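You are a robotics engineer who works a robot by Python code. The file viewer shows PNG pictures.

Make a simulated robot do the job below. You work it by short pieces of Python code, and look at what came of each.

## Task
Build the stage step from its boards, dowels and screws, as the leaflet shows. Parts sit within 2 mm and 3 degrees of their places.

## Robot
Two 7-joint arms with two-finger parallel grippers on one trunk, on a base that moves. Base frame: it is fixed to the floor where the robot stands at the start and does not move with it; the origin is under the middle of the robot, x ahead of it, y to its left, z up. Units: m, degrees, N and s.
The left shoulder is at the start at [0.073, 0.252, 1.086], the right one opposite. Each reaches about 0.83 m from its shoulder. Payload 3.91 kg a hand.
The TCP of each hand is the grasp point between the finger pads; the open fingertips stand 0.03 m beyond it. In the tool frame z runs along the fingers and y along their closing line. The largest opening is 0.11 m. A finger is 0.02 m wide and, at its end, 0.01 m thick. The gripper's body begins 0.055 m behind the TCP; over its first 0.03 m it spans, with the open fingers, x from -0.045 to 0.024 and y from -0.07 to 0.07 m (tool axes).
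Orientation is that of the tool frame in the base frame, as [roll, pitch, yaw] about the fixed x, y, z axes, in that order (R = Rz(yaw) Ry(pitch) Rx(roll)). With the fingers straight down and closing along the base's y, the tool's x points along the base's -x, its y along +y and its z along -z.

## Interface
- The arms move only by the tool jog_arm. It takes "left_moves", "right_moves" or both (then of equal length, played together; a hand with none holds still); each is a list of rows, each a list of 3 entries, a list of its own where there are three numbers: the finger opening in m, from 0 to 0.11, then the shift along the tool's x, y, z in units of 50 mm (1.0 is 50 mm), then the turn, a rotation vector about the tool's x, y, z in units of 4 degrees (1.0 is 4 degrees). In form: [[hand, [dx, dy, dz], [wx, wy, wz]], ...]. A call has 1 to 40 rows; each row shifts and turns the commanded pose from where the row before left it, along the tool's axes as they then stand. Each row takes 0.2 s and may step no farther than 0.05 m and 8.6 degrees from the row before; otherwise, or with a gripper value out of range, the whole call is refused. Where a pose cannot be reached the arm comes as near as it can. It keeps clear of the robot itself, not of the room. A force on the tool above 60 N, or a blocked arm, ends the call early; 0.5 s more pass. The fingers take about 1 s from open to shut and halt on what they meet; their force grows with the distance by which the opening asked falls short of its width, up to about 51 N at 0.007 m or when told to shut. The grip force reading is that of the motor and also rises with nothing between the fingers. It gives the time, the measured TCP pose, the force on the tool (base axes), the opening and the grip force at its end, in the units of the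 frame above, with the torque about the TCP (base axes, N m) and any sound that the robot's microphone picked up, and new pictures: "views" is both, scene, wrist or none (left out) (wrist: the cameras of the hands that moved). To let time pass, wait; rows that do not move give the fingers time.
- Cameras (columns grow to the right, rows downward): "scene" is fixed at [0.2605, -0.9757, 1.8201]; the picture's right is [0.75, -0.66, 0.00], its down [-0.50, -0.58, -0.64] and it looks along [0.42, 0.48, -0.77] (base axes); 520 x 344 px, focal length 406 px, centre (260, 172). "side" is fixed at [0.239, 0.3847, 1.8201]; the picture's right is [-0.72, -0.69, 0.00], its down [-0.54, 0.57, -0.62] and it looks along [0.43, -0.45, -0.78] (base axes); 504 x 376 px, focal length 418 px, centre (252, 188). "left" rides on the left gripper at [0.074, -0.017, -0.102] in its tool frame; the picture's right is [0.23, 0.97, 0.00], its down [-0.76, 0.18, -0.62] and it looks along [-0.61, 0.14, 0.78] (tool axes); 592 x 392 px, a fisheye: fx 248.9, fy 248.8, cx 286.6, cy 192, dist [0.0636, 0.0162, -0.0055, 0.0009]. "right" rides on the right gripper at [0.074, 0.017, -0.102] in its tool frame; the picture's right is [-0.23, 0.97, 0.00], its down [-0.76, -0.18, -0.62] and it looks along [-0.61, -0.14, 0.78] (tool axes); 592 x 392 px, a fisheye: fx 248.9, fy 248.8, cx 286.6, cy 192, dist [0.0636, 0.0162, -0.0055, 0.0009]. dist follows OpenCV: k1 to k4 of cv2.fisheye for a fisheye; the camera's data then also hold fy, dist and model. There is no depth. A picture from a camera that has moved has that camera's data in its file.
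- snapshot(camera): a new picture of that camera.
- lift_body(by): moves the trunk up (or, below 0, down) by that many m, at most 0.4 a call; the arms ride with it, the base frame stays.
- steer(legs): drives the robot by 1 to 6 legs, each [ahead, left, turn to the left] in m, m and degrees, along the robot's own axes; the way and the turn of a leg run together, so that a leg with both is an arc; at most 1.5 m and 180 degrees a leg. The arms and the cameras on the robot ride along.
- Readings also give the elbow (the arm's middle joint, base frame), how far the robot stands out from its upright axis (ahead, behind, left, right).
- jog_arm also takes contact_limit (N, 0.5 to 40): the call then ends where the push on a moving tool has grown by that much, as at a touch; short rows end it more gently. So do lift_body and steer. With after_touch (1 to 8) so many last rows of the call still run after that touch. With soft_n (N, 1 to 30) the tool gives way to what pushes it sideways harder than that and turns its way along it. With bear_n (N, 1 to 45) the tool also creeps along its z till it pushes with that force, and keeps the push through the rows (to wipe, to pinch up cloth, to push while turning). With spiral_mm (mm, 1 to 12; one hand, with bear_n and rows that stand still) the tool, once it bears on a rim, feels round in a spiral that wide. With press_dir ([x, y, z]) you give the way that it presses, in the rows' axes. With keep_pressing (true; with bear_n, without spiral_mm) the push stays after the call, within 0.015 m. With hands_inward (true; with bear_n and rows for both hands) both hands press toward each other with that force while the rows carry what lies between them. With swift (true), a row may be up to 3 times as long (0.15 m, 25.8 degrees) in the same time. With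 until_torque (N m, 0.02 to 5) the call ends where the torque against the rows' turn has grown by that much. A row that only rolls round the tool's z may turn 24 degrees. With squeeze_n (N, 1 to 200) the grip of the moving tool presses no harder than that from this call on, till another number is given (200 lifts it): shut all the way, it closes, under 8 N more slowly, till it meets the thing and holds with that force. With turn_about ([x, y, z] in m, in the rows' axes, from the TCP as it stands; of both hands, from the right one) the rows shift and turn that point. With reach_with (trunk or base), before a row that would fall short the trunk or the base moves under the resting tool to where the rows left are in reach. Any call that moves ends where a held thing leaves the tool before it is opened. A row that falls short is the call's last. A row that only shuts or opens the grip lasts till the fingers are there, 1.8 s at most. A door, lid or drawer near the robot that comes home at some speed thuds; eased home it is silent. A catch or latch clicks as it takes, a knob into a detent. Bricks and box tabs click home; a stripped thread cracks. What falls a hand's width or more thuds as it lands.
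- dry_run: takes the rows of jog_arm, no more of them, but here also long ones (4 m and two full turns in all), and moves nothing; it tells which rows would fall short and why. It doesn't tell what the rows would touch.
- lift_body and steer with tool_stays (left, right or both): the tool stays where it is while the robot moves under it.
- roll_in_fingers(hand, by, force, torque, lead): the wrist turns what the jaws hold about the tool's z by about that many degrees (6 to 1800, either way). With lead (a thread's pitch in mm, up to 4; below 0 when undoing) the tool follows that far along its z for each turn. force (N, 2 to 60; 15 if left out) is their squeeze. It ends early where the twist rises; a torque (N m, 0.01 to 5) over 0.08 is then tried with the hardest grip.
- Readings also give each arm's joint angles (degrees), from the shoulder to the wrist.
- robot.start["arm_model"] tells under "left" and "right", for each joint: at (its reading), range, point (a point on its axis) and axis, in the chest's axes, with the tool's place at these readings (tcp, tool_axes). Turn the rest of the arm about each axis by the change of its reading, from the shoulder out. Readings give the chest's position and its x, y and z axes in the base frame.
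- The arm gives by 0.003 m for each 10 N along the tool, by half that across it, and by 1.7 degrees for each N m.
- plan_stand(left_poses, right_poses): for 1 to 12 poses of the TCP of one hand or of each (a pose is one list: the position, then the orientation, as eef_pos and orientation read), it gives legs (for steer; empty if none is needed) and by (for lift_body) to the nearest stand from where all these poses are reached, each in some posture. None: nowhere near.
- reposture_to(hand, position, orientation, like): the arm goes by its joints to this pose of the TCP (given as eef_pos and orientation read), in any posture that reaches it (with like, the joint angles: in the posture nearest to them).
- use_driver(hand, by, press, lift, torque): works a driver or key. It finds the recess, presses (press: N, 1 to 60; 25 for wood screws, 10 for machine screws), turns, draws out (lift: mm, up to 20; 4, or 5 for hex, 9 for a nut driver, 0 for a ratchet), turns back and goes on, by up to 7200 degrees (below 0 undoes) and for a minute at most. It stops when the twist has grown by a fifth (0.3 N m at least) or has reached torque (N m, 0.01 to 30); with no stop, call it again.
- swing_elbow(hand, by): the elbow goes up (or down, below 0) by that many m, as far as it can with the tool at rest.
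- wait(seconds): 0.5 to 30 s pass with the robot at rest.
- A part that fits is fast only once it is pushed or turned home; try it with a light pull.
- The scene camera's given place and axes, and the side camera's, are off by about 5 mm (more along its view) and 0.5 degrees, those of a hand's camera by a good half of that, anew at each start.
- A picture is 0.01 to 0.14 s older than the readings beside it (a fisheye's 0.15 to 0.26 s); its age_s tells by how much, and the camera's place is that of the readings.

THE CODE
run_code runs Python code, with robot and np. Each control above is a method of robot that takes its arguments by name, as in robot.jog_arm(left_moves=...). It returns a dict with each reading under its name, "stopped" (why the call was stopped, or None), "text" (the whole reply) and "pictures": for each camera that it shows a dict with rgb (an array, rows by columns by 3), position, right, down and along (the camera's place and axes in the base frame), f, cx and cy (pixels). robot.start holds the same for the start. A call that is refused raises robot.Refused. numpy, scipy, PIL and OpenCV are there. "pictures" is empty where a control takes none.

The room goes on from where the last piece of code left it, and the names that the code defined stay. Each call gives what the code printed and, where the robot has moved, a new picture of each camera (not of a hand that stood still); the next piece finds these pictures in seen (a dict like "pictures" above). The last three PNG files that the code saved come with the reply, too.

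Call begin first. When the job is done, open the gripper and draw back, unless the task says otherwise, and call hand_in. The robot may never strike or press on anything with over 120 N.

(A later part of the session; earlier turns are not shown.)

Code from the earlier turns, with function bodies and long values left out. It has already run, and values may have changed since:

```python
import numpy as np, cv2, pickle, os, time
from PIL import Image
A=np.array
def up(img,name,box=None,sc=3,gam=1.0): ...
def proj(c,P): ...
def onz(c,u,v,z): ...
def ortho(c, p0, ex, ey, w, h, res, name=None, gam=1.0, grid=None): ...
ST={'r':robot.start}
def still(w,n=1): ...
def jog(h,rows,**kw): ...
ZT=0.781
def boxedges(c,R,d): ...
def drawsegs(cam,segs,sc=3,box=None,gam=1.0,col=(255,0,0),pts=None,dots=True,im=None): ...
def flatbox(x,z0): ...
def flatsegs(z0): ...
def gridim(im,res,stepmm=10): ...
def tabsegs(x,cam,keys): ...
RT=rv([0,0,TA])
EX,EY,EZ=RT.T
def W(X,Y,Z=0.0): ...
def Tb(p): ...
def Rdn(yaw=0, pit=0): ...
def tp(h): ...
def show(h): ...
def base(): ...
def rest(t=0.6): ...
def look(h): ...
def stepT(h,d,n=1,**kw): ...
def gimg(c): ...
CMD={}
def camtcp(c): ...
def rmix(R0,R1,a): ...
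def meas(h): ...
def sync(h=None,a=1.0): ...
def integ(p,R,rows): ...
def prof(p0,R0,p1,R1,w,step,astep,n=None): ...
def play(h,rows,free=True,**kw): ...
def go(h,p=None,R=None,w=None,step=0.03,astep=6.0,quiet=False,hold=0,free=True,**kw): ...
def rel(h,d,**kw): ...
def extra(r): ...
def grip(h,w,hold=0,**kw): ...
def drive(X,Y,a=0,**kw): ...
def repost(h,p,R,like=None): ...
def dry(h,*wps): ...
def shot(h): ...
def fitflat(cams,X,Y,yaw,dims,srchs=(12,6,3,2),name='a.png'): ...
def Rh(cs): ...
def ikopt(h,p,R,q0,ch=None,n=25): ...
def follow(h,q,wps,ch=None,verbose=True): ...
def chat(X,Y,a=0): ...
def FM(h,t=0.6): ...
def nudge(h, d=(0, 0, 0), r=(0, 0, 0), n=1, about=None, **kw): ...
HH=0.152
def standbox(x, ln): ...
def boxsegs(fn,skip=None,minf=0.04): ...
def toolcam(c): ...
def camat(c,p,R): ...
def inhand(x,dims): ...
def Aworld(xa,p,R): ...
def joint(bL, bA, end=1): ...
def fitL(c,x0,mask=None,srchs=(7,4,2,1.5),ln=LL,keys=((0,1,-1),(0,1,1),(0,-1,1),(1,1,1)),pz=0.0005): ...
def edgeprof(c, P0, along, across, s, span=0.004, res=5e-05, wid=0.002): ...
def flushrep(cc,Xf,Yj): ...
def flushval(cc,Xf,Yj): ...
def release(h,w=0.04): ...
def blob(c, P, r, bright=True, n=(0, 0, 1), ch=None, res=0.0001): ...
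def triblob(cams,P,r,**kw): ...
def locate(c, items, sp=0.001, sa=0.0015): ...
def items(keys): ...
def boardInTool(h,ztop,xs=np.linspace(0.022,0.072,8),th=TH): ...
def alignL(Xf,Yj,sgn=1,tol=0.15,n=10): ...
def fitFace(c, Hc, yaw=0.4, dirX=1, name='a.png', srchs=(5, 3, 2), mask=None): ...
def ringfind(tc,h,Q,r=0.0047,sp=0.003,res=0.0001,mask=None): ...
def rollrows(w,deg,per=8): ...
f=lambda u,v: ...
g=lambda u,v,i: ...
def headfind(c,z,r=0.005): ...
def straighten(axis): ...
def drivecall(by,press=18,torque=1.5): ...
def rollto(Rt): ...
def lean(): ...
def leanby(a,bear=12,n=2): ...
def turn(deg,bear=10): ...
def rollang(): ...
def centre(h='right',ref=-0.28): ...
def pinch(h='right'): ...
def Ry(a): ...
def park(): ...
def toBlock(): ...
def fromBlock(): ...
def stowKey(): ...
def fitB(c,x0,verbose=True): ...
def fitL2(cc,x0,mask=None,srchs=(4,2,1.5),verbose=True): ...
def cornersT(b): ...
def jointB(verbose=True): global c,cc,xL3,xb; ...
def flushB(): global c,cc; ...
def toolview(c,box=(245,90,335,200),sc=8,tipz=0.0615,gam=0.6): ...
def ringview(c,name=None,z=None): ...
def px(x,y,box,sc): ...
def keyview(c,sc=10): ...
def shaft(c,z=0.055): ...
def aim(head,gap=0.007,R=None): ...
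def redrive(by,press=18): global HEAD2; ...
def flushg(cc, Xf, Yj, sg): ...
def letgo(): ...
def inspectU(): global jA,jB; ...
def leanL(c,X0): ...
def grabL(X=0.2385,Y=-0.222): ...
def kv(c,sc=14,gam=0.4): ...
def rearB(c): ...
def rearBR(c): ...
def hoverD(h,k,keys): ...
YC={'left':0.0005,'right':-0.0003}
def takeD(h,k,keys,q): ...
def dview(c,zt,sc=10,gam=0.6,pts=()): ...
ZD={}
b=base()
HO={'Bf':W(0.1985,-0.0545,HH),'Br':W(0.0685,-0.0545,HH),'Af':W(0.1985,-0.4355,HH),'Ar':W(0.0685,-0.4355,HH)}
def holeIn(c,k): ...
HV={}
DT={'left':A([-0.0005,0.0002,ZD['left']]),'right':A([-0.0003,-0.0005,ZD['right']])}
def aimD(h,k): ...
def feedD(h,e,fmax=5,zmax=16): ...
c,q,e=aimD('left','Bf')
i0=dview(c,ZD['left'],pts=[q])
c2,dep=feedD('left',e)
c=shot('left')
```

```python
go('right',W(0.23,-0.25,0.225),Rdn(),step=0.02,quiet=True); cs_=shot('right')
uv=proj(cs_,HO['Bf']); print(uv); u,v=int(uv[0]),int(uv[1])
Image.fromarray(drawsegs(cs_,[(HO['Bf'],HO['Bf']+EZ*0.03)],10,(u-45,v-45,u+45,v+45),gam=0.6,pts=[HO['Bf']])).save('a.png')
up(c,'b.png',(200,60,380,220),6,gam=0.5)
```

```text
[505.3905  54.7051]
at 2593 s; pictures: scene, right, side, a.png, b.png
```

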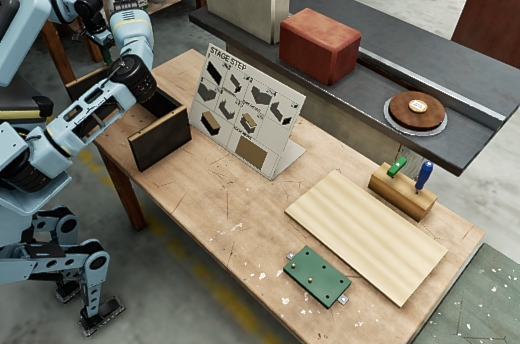

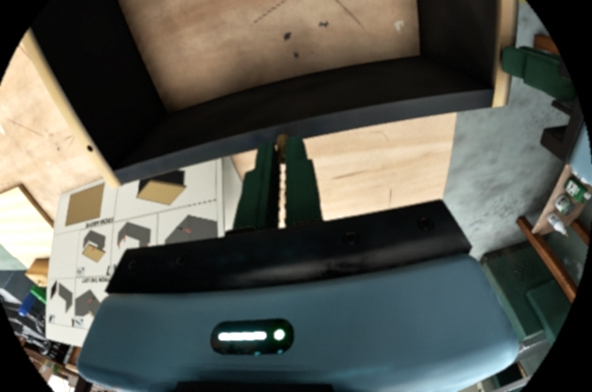

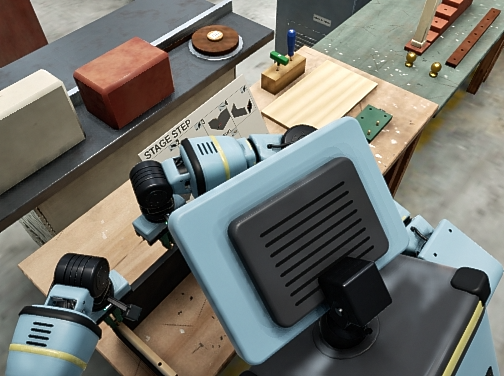

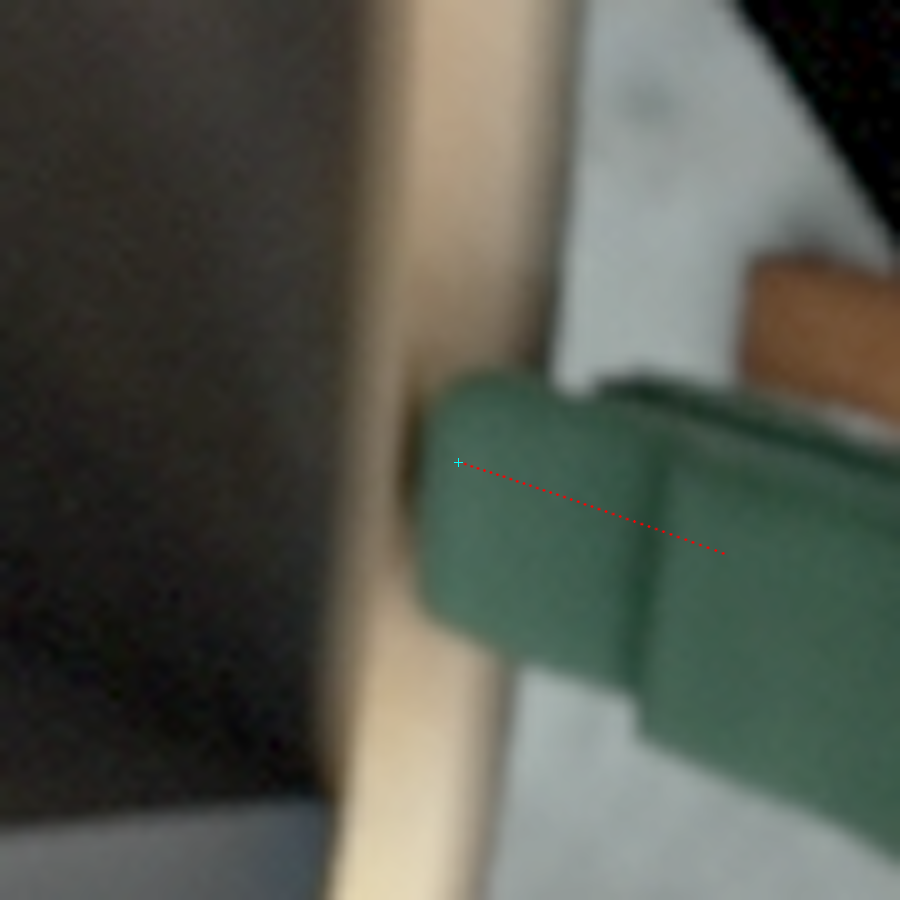

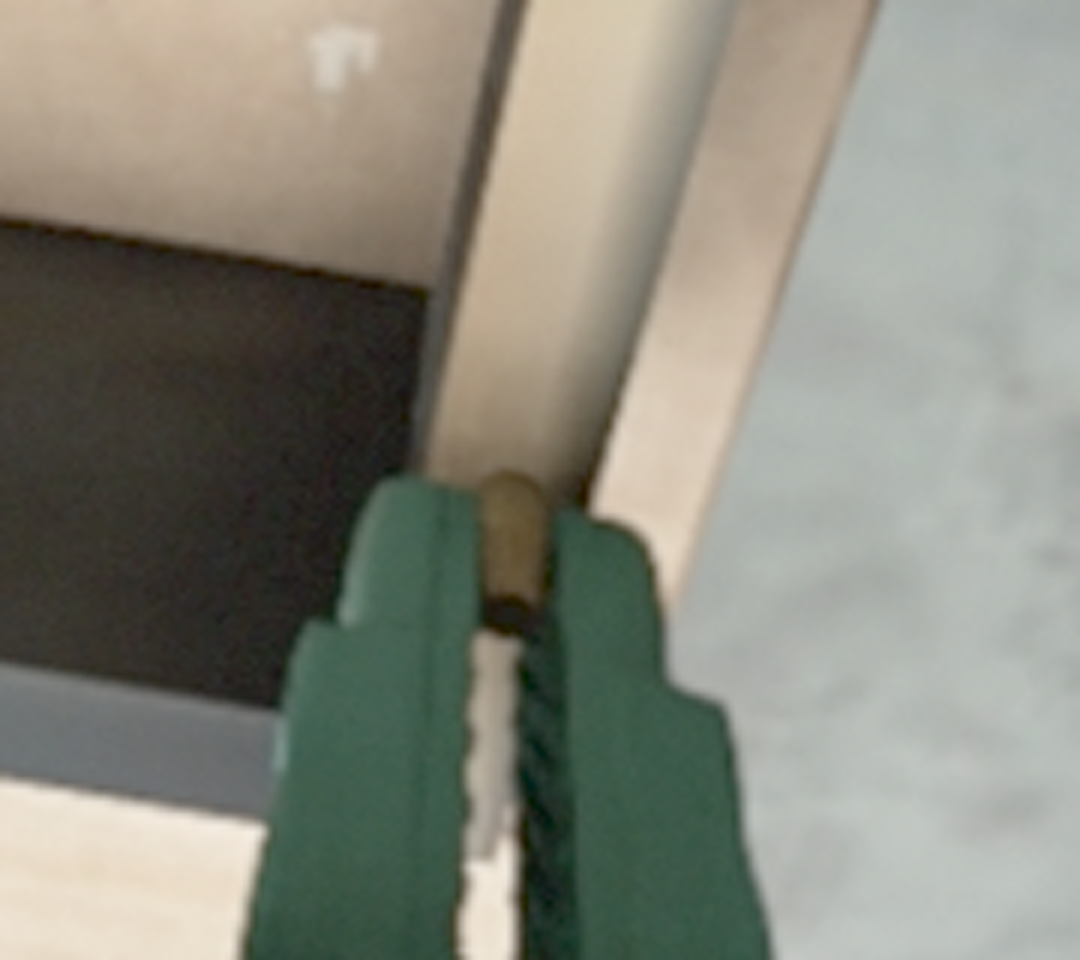

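```python
c=shot('left'); show('left')
def oT(c,P,w=0.08,h=0.12,res=0.0002,gam=0.5):
    p0,R0=camtcp(c); cc=camat(c,p0,R0); return gridim(ortho(cc,P,EY,EX,w,h,res,gam=gam),res)
P=HO['Bf']+EX*0.015
Image.fromarray(np.hstack([oT(HV['left'],P),oT(c2,P),oT(c,P)])).save('a.png')
Image.fromarray(np.hstack([dview(c2,ZD['left'],gam=0.35),dview(c,ZD['left'],gam=0.35,pts=[camtcp(c)[1].T@(HO['Bf']-camtcp(c)[0])])])).save('b.png')
```

```text
left T [197.4 -57.7 188.6] z [ 0.002 -0.003 -1.   ] y [-0.001  1.    -0.003] F [1.9 0.7 8.8] M [ 0.07 -0.03  0.02] w 0.0062 g 51.2 q [131, 39, -91, 98, 98, -94, 59]
at 2593 s; pictures: scene, side, a.png, b.png
```

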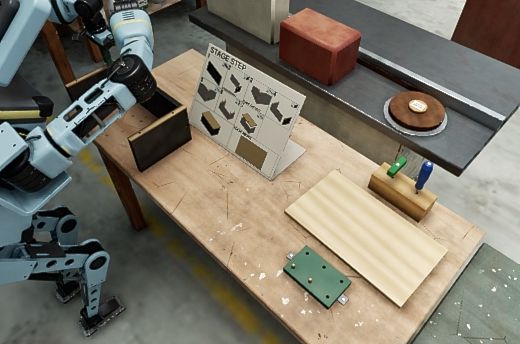

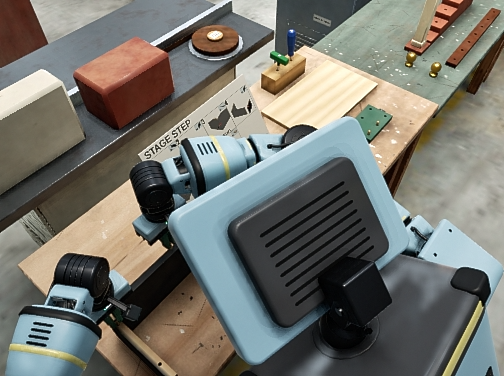

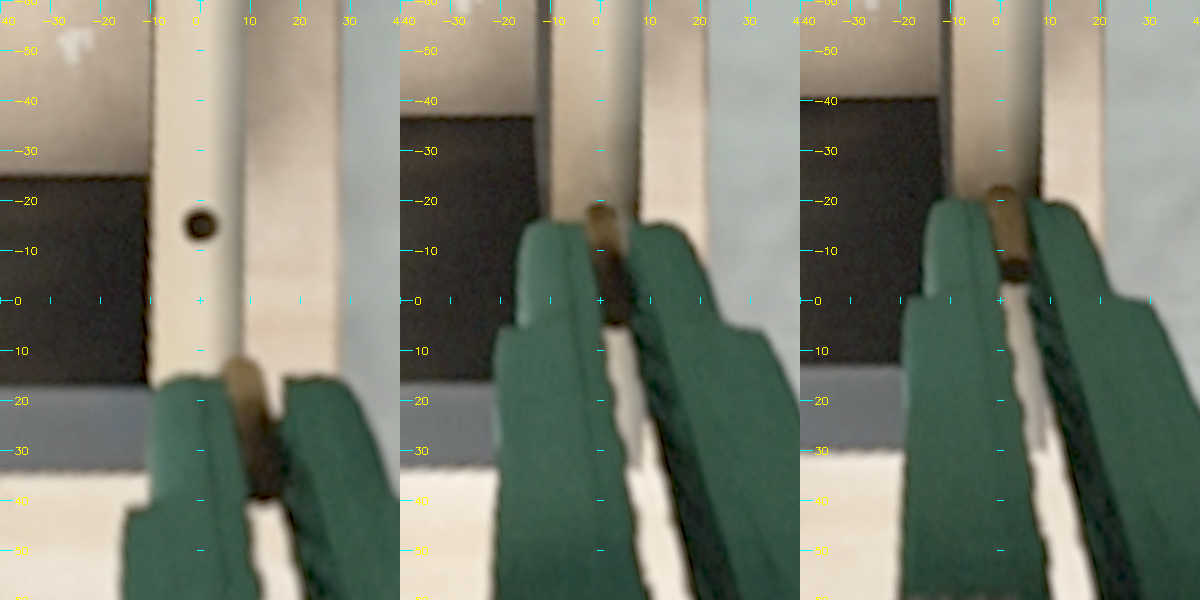

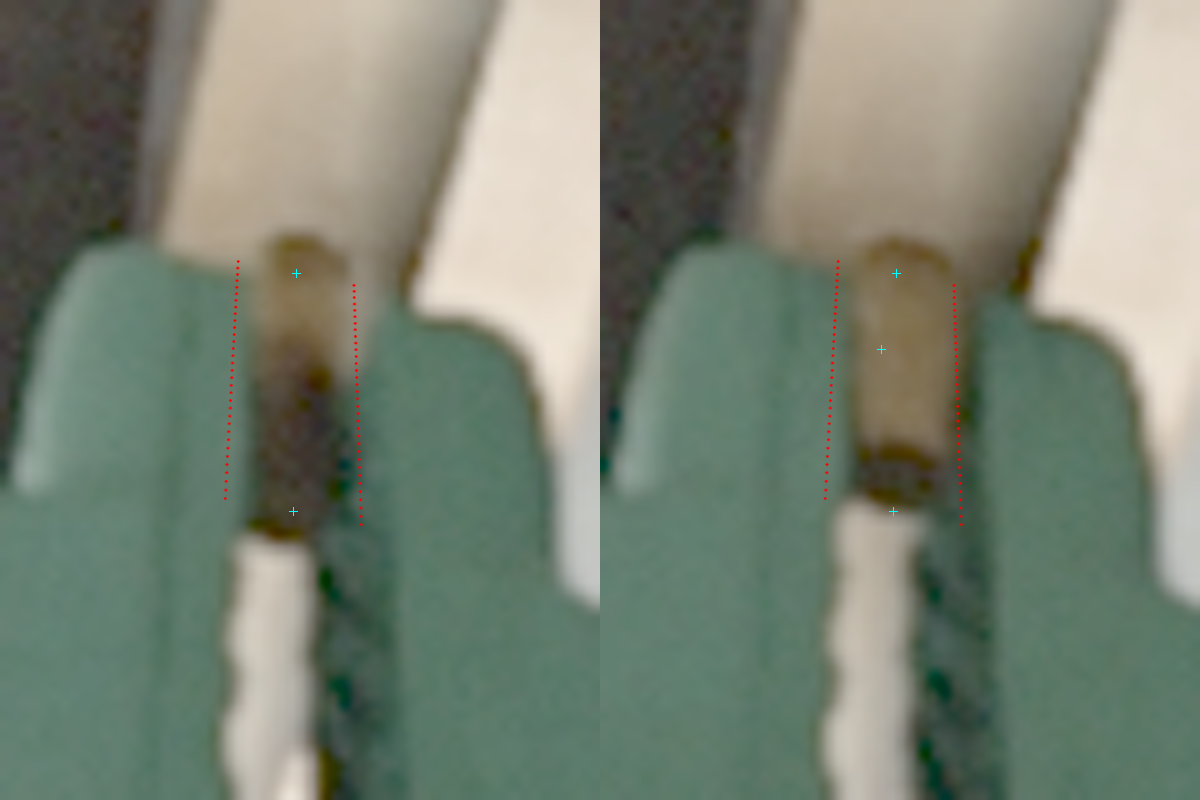

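```python
P0=W(0.19,-0.10,0)
Image.fromarray(np.hstack([oT(k,P0,0.16,0.16,0.0003,gam=0.7) for k in(HV['left'],c2,c)])).save('a.png')
for k in(HV['left'],c2,c):
    p0,R0=camtcp(k); cc=camat(k,p0,R0); s=np.linspace(-0.08,-0.03,6)
    print(np.round(Tb(p0)*1000,1),'bottom rear',np.median(edgeprof(cc,W(0.231,-0.058,0),EY,EX,s,0.007)),'top rear',np.median(edgeprof(cc,W(0.231,-0.058,HH),EY,EX,s,0.007)),'top front',np.median(edgeprof(cc,W(0.249,-0.058,HH),EY,EX,s,0.007)))
```

```text
[211.6 -53.6 236.2] bottom rear 0.725 top rear 2.0 top front 1.47
[197.7 -59.  202.4] bottom rear 0.675 top rear 1.2149999999999999 top front 0.665
[199.5 -57.7 189.5] bottom rear -2.27 top rear -2.225 top front -2.6950000000000003
at 2593 s; pictures: a.png
```

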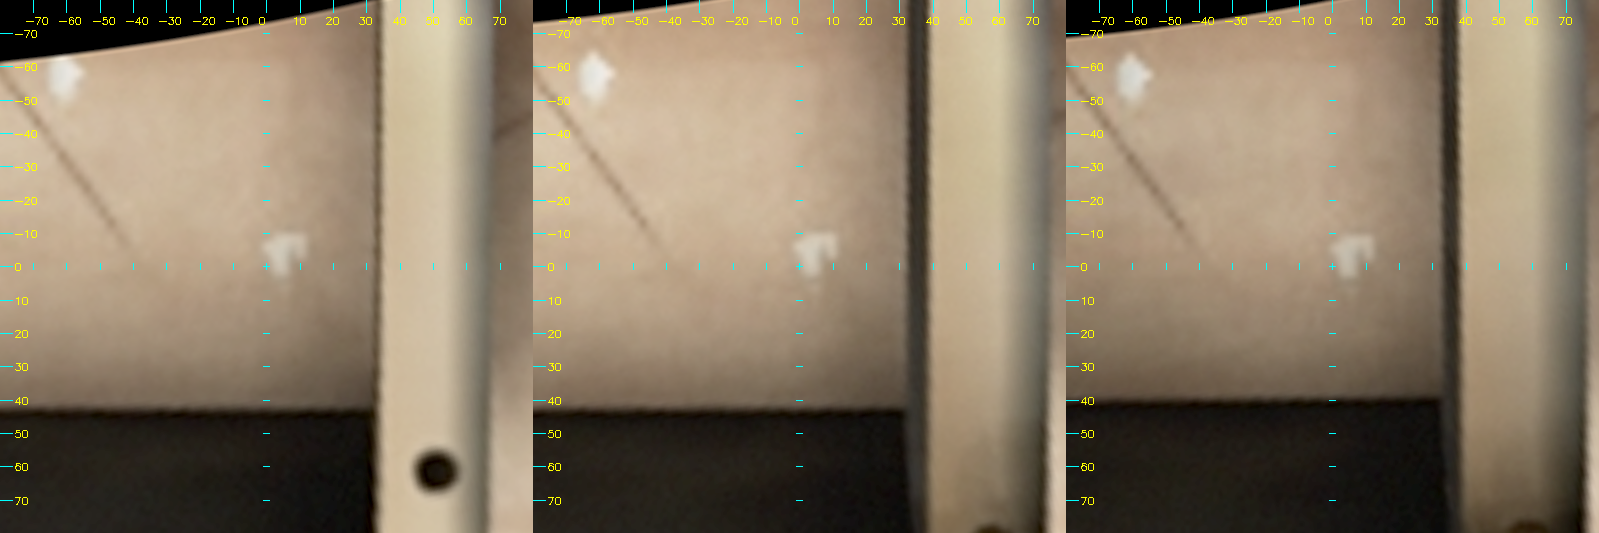

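```python
for i in range(8):
    F,M=FM('left',0.5)
    if F[2]<2: break
    nudge('left',(-0.2,0,0.8))
print(np.round(F,1)); jog('left',still(0.006,2)+still(0.010,2)+still(0.03,3)); sync('left'); c=shot('left'); i1=dview(c,ZD['left'],gam=0.5)
rel('left',[0,0,0.035],step=0.01,quiet=True); c3=shot('left'); i2=dview(c3,ZD['left'],gam=0.5)
cs_=shot('right'); uv=proj(cs_,HO['Bf']); u,v=int(uv[0]),int(uv[1])
i3=drawsegs(cs_,[(HO['Bf']-EX*0.0033,HO['Bf']-EX*0.0033+EZ*0.02)],10,(u-30,v-40,u+30,v+40),gam=0.6)
Image.fromarray(np.hstack([i1,i2,i3])).save('a.png')
```

```text
[2.1 1.2 1.6]
at 2604 s; pictures: scene, left, side, a.png
```

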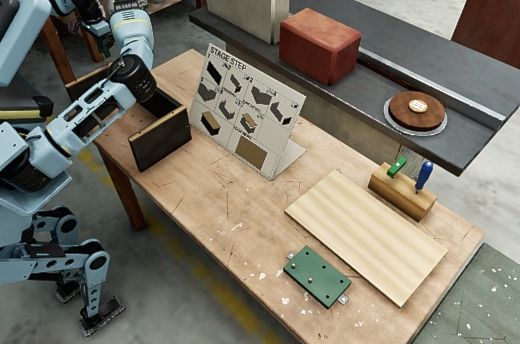

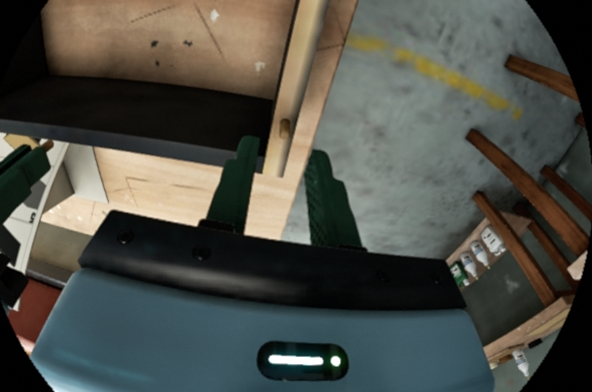

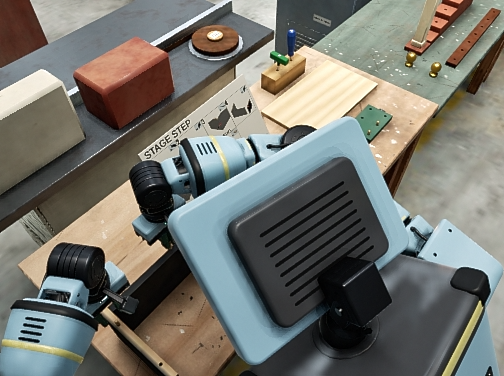

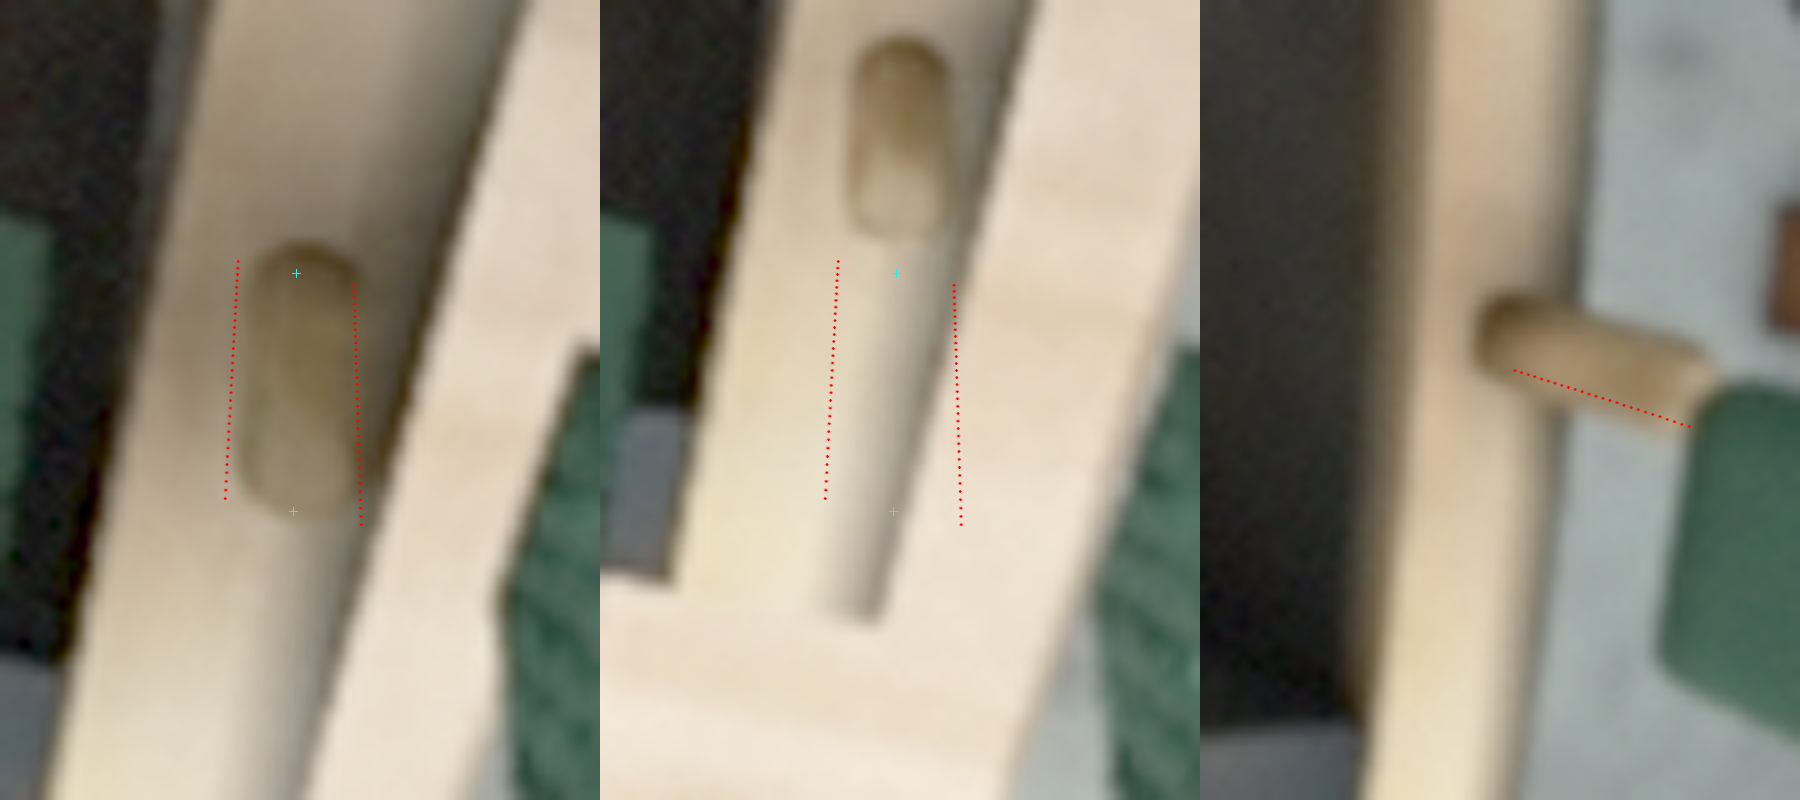

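```python
p0,R0=camtcp(c3); cc=camat(c3,p0,R0); Pb=onz(cc,*px(300,85,(255,115),10),ZT+HH); print(np.round(Tb(Pb)*1000,1)); HO['Bf']=Pb
def pressD(h,k,z0=0.208,fmax=32):
    t=Tb(HO[k]); go(h,W(t[0],t[1]-YC[h],0.222),Rdn(),w=0.0,quiet=True,hold=4); go(h,W(t[0],t[1]-YC[h],z0),Rdn(),step=0.005,quiet=True); 
    log=[]
    for i in range(40):
        nudge(h,(0,0,-1.5)); F,M=FM(h,0.5); p=Tb(meas(h)[0]); log.append((p[2]*1000-182,F[2])); print('proud %.1f'%(p[2]*1000-182),np.round(F,1),np.round(p[:2]*1000,1),ST['r'][h+'_gripper_width'])
        if F[2]>fmax or np.hypot(F[0],F[1])>7 or p[2]<0.187: break
    return log
log=pressD('left','Bf'); c=shot('left'); Image.fromarray(dview(c,0.04,gam=0.5)).save('a.png')
```

```text
[193.2 -58.6 152. ]
proud 24.0 [-0.9 -0.  -0.1] [193.5 -58.3] 0.0001
proud 22.4 [ 0.1  0.4 -0.6] [193.8 -57.8] 0.0001
proud 21.3 [-0.5 -0.1  1.1] [193.1 -58.8] 0.0001
proud 21.1 [1.2 0.9 2.8] [193.1 -58.8] 0.0001
proud 21.0 [-1.3  2.2  7.1] [193.2 -58.9] 0.0001
proud 21.2 [-0.6  2.2  8.7] [193.8 -58.5] 0.0001
proud 21.4 [-0.7  2.3 12.2] [192.2 -58.7] 0.0001
proud 21.1 [-3.9  2.7 15.5] [192.3 -57.6] 0.0001
proud 19.7 [-1.1  4.1 16.3] [193.1 -58. ] 0.0001
proud 19.5 [-3.2  2.3 18.2] [193.2 -57.9] 0.0001
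proud 19.0 [-1.1  1.6 18.8] [193.3 -58.5] 0.0001
proud 18.9 [-0.2  1.8 20.4] [193.  -58.2] 0.0001
proud 17.6 [-0.5  2.5 21.7] [192.6 -57.6] 0.0001
proud 17.1 [-2.4  4.7 24. ] [192.6 -57.4] 0.0001
proud 16.3 [-2.3  4.7 25.3] [192.9 -57.9] 0.0001
proud 16.0 [-3.1  3.5 26.6] [192.9 -57.9] 0.0001
proud 14.3 [-2.4  5.1 28.9] [192.  -58.3] 0.0001
proud 14.3 [-2.7  1.9 28.5] [192.8 -58.2] 0.0001
proud 14.1 [-2.4  2.3 32.3] [191.8 -58.4] 0.0001
at 2624 s; pictures: scene, left, side, a.png
```

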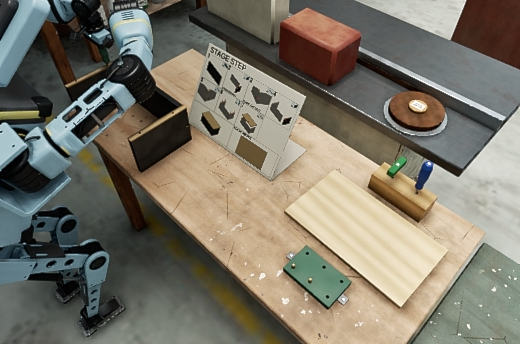

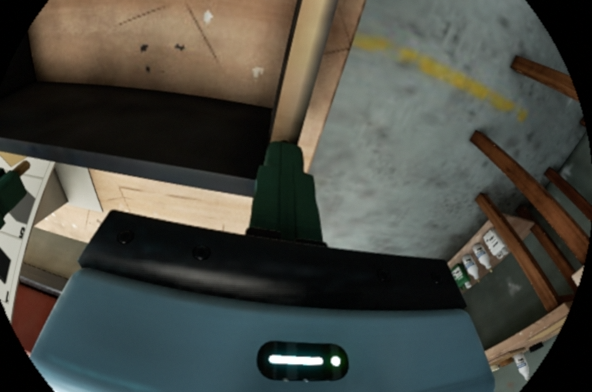

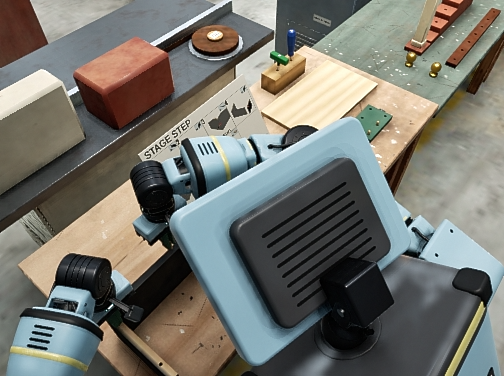

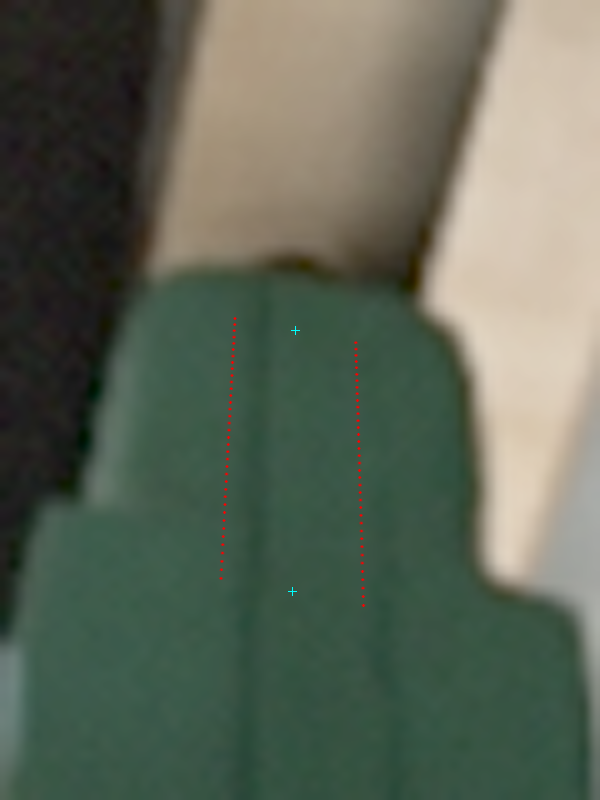

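```python
def pressMore(h,fmax=52,step=1.5,n=30):
    out=[]
    for i in range(n):
        r=nudge(h,(0,0,-step)); F,M=FM(h,0.5); p=Tb(meas(h)[0]); out.append((p[2]*1000-182,F[2])); print('proud %.1f'%(p[2]*1000-182),np.round(F,1),np.round(p[:2]*1000,1),r['stopped'] or '')
        extra(r)
        if F[2]>fmax or np.hypot(F[0],F[1])>10 or p[2]<0.187 or r['stopped']: break
    return out
log+=pressMore('left')
```

```text
proud 12.8 [-3.   3.  32.8] [192.  -57.7] 
proud 12.5 [-2.7  1.4 33.6] [192.1 -57.7] 
proud 10.9 [-2.9  2.3 35.2] [192.5 -58.2] 
proud 10.8 [-2.5  2.5 37.8] [192.5 -58.2] 
proud 10.3 [-2.7  2.7 39.5] [193.7 -58.2] 
proud 9.8 [-3.3  2.9 41.3] [193.7 -58.2] 
proud 8.2 [-5.5  4.4 41.7] [192.4 -58. ] 
proud 7.9 [-4.8  5.3 45.2] [192.4 -57.9] 
proud 8.3 [-2.7  6.1 47.1] [191.6 -58.4] 
proud 8.4 [-2.9  4.4 52.3] [191.6 -58.4]
at 2633 s; pictures: scene, left, side
```

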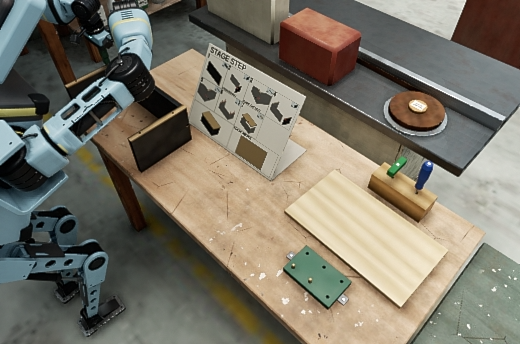

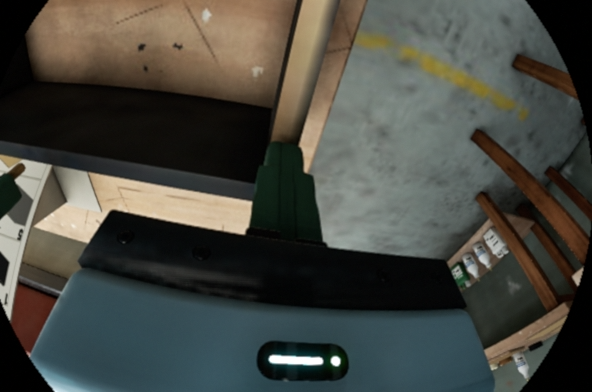

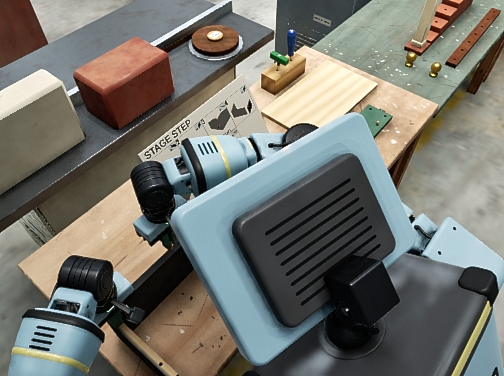

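```python
def liftoff(h,z=0.225):
    zc=Tb(CMD[h][0])[2]; nudge(h,(0,0,(0.197-zc)*1000),n=8); nudge(h,(0,0,(z-0.197)*1000),n=4); rest(0.5); sync(h); grip(h,0.03)
liftoff('left'); c3=shot('left'); cs_=shot('right')
def dowelview(c,P,hh=0.010,sc=14,r=22):
    p0,R0=camtcp(c); cc=camat(c,p0,R0); uv=proj(cc,P); u,v=int(uv[0]),int(uv[1]); box=(u-r,v-r,u+r,v+r); print(box)
    return drawsegs(cc,[],sc,box,gam=0.7,pts=[P,P+EZ*hh])
Image.fromarray(np.hstack([dowelview(c3,HO['Bf']),dowelview(cs_,HO['Bf'])])).save('a.png')
```

```text
left T [191.9 -60.3 226.4] z [ 0.003  0.    -1.   ] y [-0.001  1.     0.   ] F [ 0.7 -0.1 -0.4] M [-0.01 -0.02  0.04] w 0.03 g 0.0 q [130, 39, -87, 98, 99, -98, 60]
(261, 102, 305, 146)
(485, 24, 529, 68)
at 2639 s; pictures: scene, right, left, side, a.png
```

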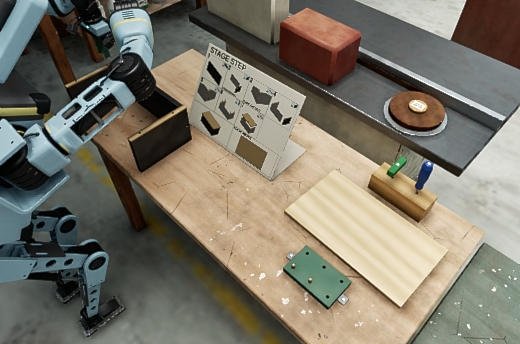

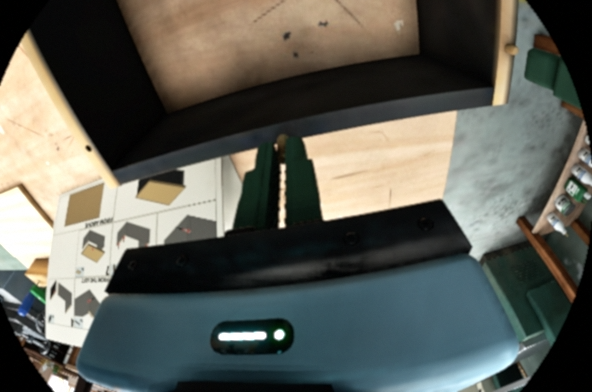

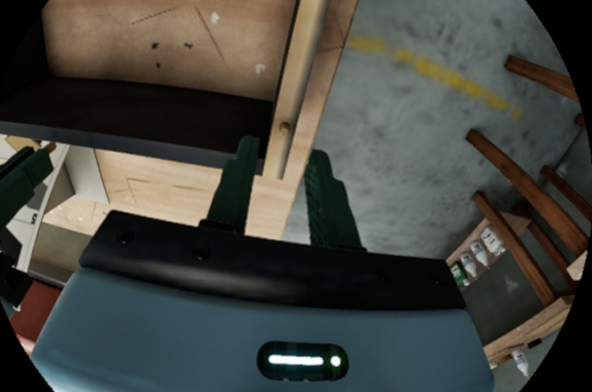

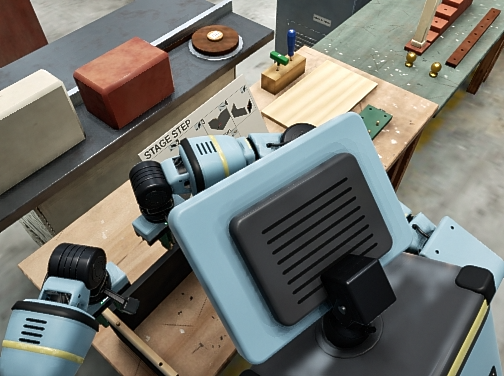

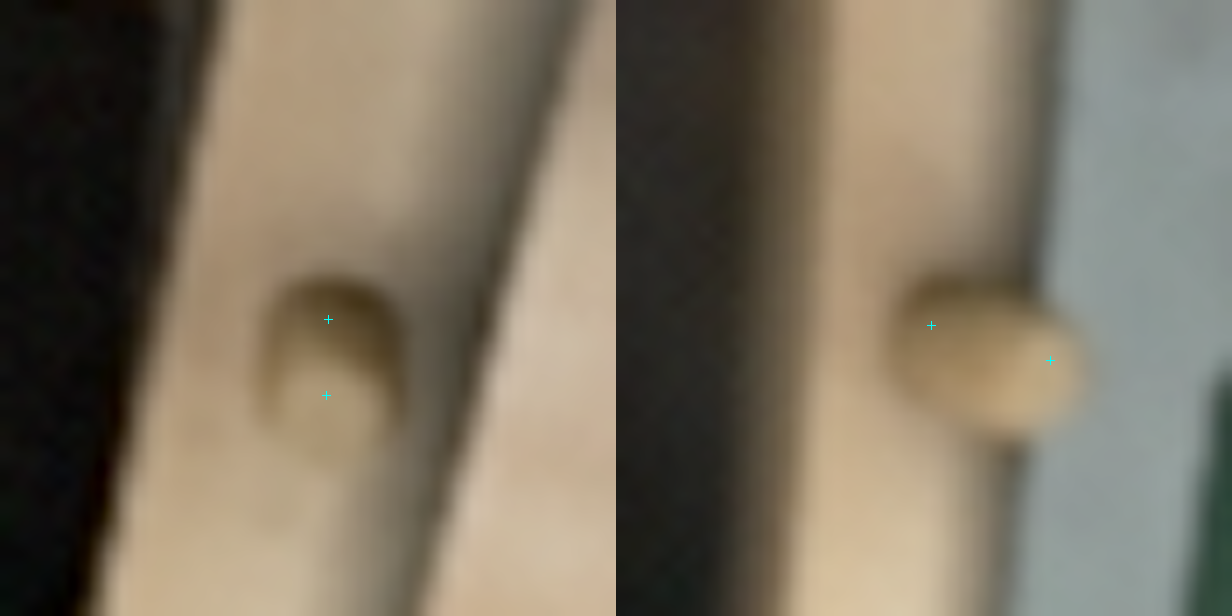

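```python
t=Tb(HO['Af']); go('right',W(t[0]+0.012,t[1],0.235),Rdn(),step=0.02,quiet=True); c=shot('right'); q,P,s=holeIn(c,'Af'); print(np.round(Tb(P)*1000,1),s); HO['Af']=P
XLm=(Tb(HO['Af'])[0]+Tb(HO['Bf'])[0])/2+0.041; print(XLm)
def steady(h,Y,f=20):
    go(h,W(XLm,Y,0.23),Rdn(),w=0.0,quiet=True,hold=3); go(h,W(XLm,Y,0.188),Rdn(),step=0.01,quiet=True)
    r=nudge(h,(0,0,-10),n=8,contact_limit=3); r=jog(h,still(0.0,4),bear_n=f,keep_pressing=True); extra(r); sync(h); show(h)
def unsteady(h):
    sync(h); nudge(h,(0,0,20),n=6); rest(0.4); sync(h); rel(h,[0,0,0.03],quiet=True)
steady('left',-0.21)
c,q,e=aimD('right','Af'); i0=dview(c,ZD['right'],pts=[q])
c2,dep=feedD('right',e); Image.fromarray(np.hstack([i0,dview(c2,ZD['right']),dview(shot('right'),ZD['right'])])).save('a.png')
```

```text
[ 199.  -438.9  152. ] 82.76175
0.2371185909866306
left T [ 238.4 -210.9  181.6] z [ 0.003 -0.002 -1.   ] y [-0.003  1.    -0.002] F [ 3.6  1.2 21.4] M [ 0.1   0.11 -0.02] w 0.0 g 39.1 q [127, 13, -88, 75, 95, -95, 63]
hole from tip [ -1.23  -0.87 -19.91] 72
hole from tip [ -0.29  -1.04 -19.52] 75
hole from tip [ -0.34   0.09 -18.87] 70
hole from tip [ -0.37  -0.01 -18.98] 70
depth -1 [ 1.3 -0.2  0.2] [-0.03  0.02  0.02] [ 198.8 -440.2  200.6]
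depth 0 [-0.3  0.1  0. ] [0.04 0.04 0.03] [ 198.4 -437.9  200.3]
depth 1 [ 0.7  0.3 -0.3] [-0.01 -0.04  0.  ] [ 199.2 -440.3  199.1]
depth 2 [-0.4 -0.1  0.5] [0.   0.03 0.06] [ 199.  -439.8  197.7]
depth 3 [-2.1 -0.   1.2] [-0.04  0.03 -0.01] [ 197.5 -439.2  197.5]
depth 4 [ 1.5 -0.1  1.5] [-0.01  0.08 -0.02] [ 198.6 -438.8  196.9]
depth 5 [-0.6 -1.   3.9] [0.01 0.02 0.03] [ 198.5 -438.8  196.7]
depth 6 [-3.5 -0.5  6.9] [-0.06  0.09 -0.01] [ 198.1 -438.8  197.3]
at 2665 s; pictures: scene, right, left, side, a.png
```

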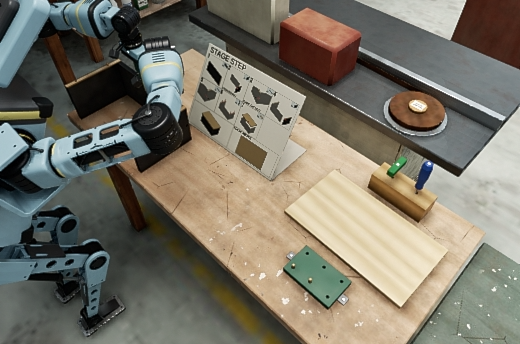

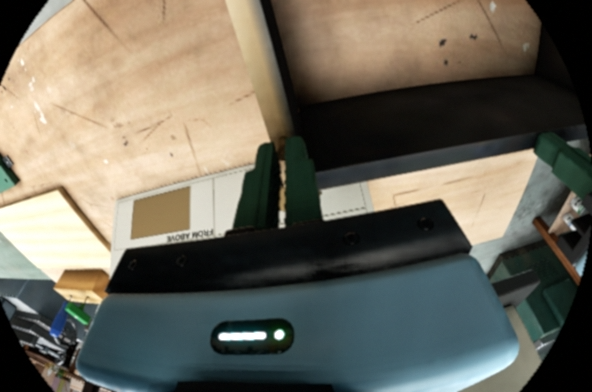

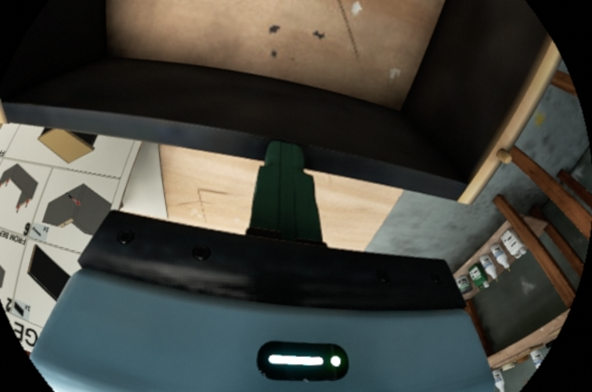

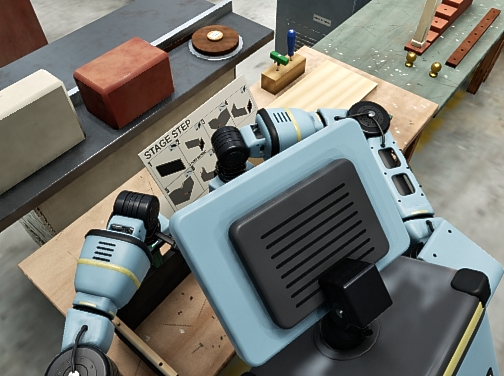

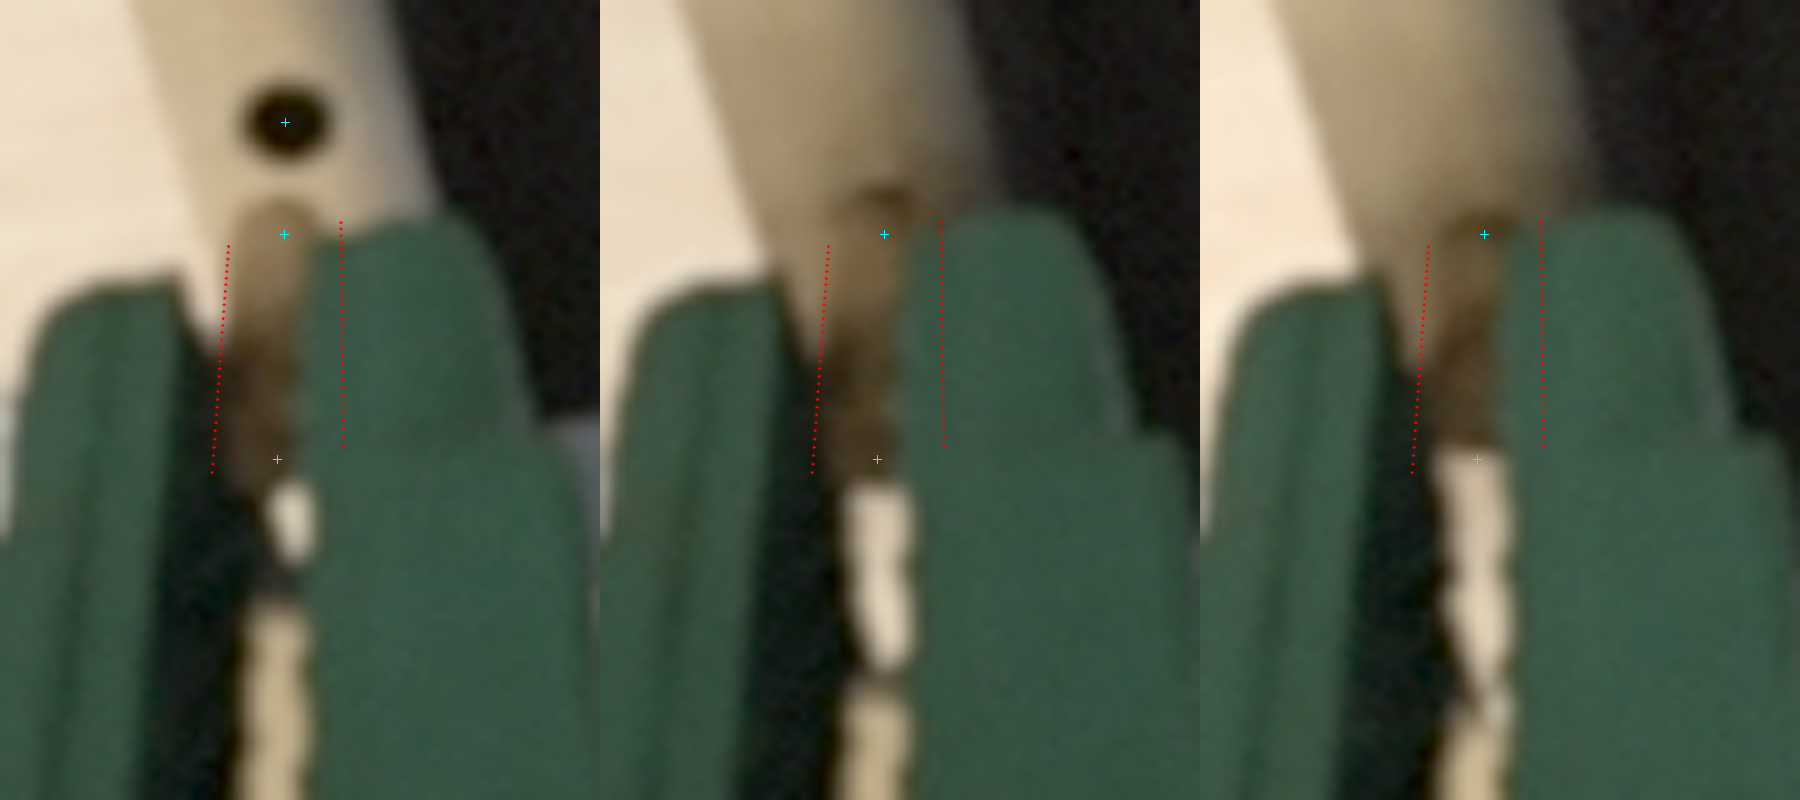

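```python
ims=[]
for i in range(12):
    nudge('right',(0,0,-1)); F,M=FM('right',0.6); p=Tb(meas('right')[0]); print(np.round(Tb(CMD['right'][0])[2]*1000,1),np.round(F,1),np.round(M,2),np.round(p*1000,1),ST['r']['right_gripper_width'])
    if i%3==1: ims.append(dview(look('right'),ZD['right'],sc=6,gam=0.5))
    if F[2]>15 or np.hypot(F[0],F[1])>7 or p[2]<0.191: break
ims.append(dview(shot('right'),ZD['right'],sc=6,gam=0.5)); Image.fromarray(np.hstack(ims)).save('a.png')
```

```text
193.2 [-2.9 -0.8 11.5] [-0.01  0.09 -0.01] [ 197.6 -439.7  199.5] 0.0045
192.2 [-0.7 -4.7 13.4] [-0.06 -0.01  0.02] [ 198.4 -439.1  199.4] 0.0002
199.5 [0.  0.  1.1] [-0.02  0.02 -0.01] [ 198.4 -439.1  199.6] 0.0002
198.5 [-1.4 -0.2  6.5] [-0.06  0.05 -0.01] [ 199.3 -439.5  198.1] 0.0002
197.5 [-0.4 -0.4  8.7] [-0.04  0.03  0.07] [ 199.6 -439.6  198.1] 0.0002
196.5 [ 2.1 -0.1 10.9] [ 0.02 -0.   -0.01] [ 199.5 -438.3  198.5] 0.0002
195.5 [ 0.3  0.7 12.3] [ 0.01 -0.01  0.02] [ 198.7 -439.   198.1] 0.0002
194.5 [-1.2  0.4 14. ] [-0.05  0.07  0.07] [ 198.8 -438.4  199.1] 0.0002
193.5 [-0.4  2.8 13.5] [ 0.23  0.04 -0.06] [ 198.8 -438.3  198.7] 0.0002
192.5 [-0.6 -1.4 13.2] [-0.03  0.07 -0.07] [ 197.5 -440.4  197.7] 0.0002
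191.5 [ 0.5 -5.4 17.3] [-0.1   0.04  0.  ] [ 198.6 -441.5  197.7] 0.0002
at 2677 s; pictures: scene, right, side, a.png
```

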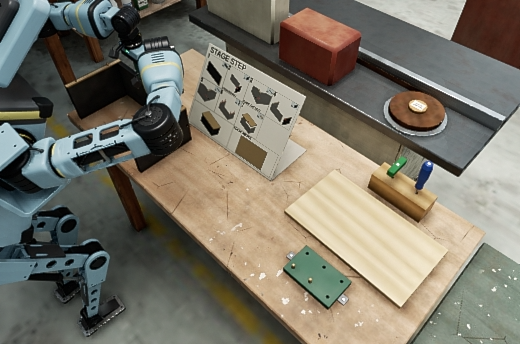

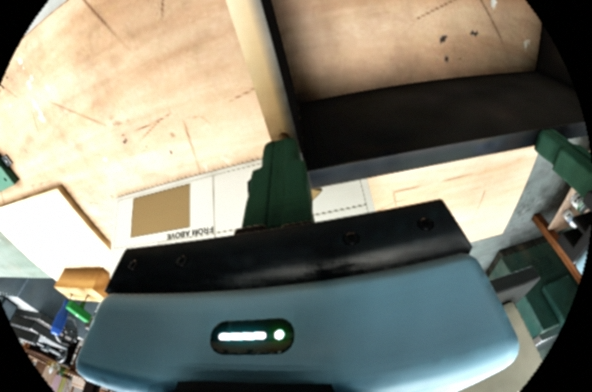

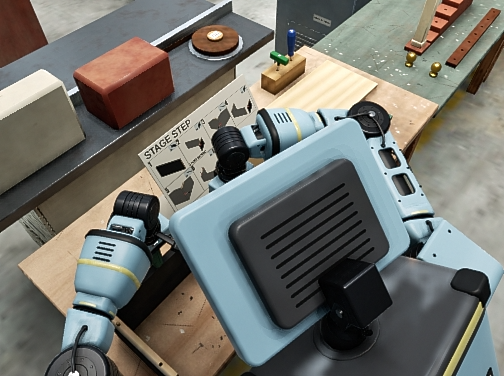

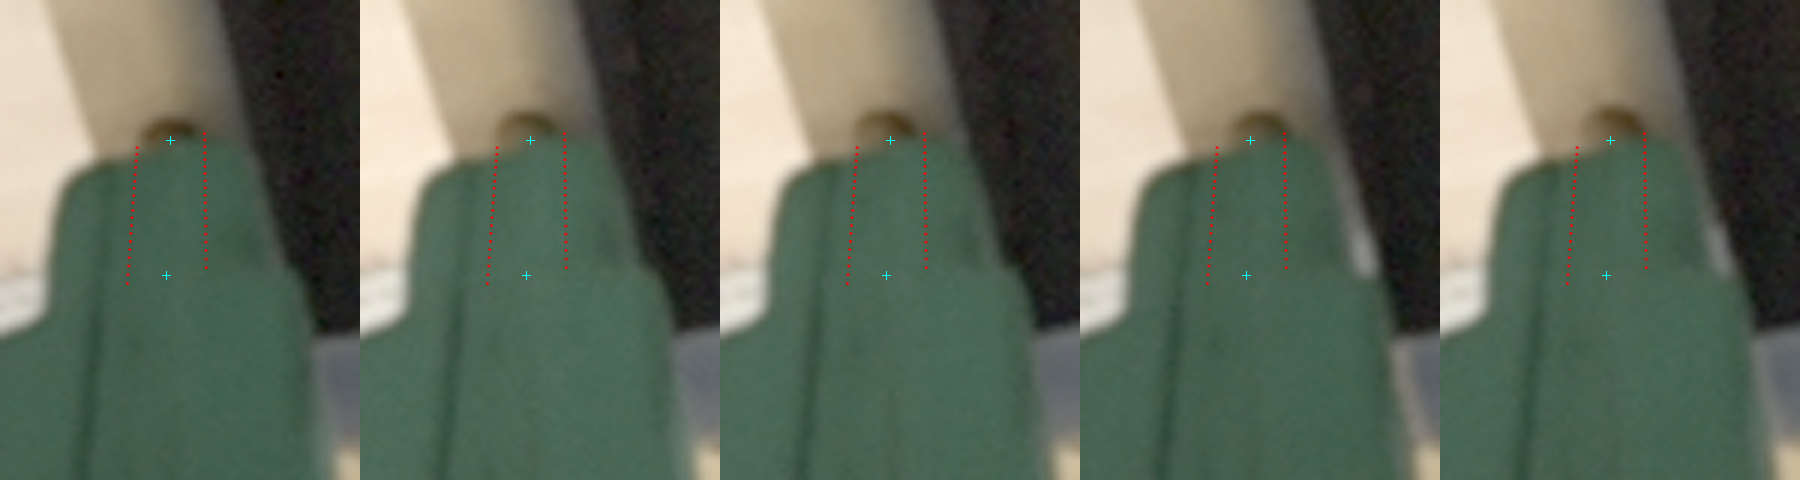

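```python
liftoff('right'); c3=shot('right'); cs_=shot('left')
Image.fromarray(dowelview(c3,HO['Af'],0.016)).save('a.png'); up(cs_,'b.png',(0,60,120,180),6,gam=0.6)
```

```text
right T [ 197.8 -439.3  222.6] z [ 0.014 -0.004 -1.   ] y [ 0.001  1.    -0.003] F [-0.2  0.3 -0.8] M [-0.02 -0.01  0.  ] w 0.0301 g 0.1 q [138, 39, -95, 97, 103, -94, 58]
(263, 101, 307, 145)
at 2683 s; pictures: scene, right, side, a.png, b.png
```

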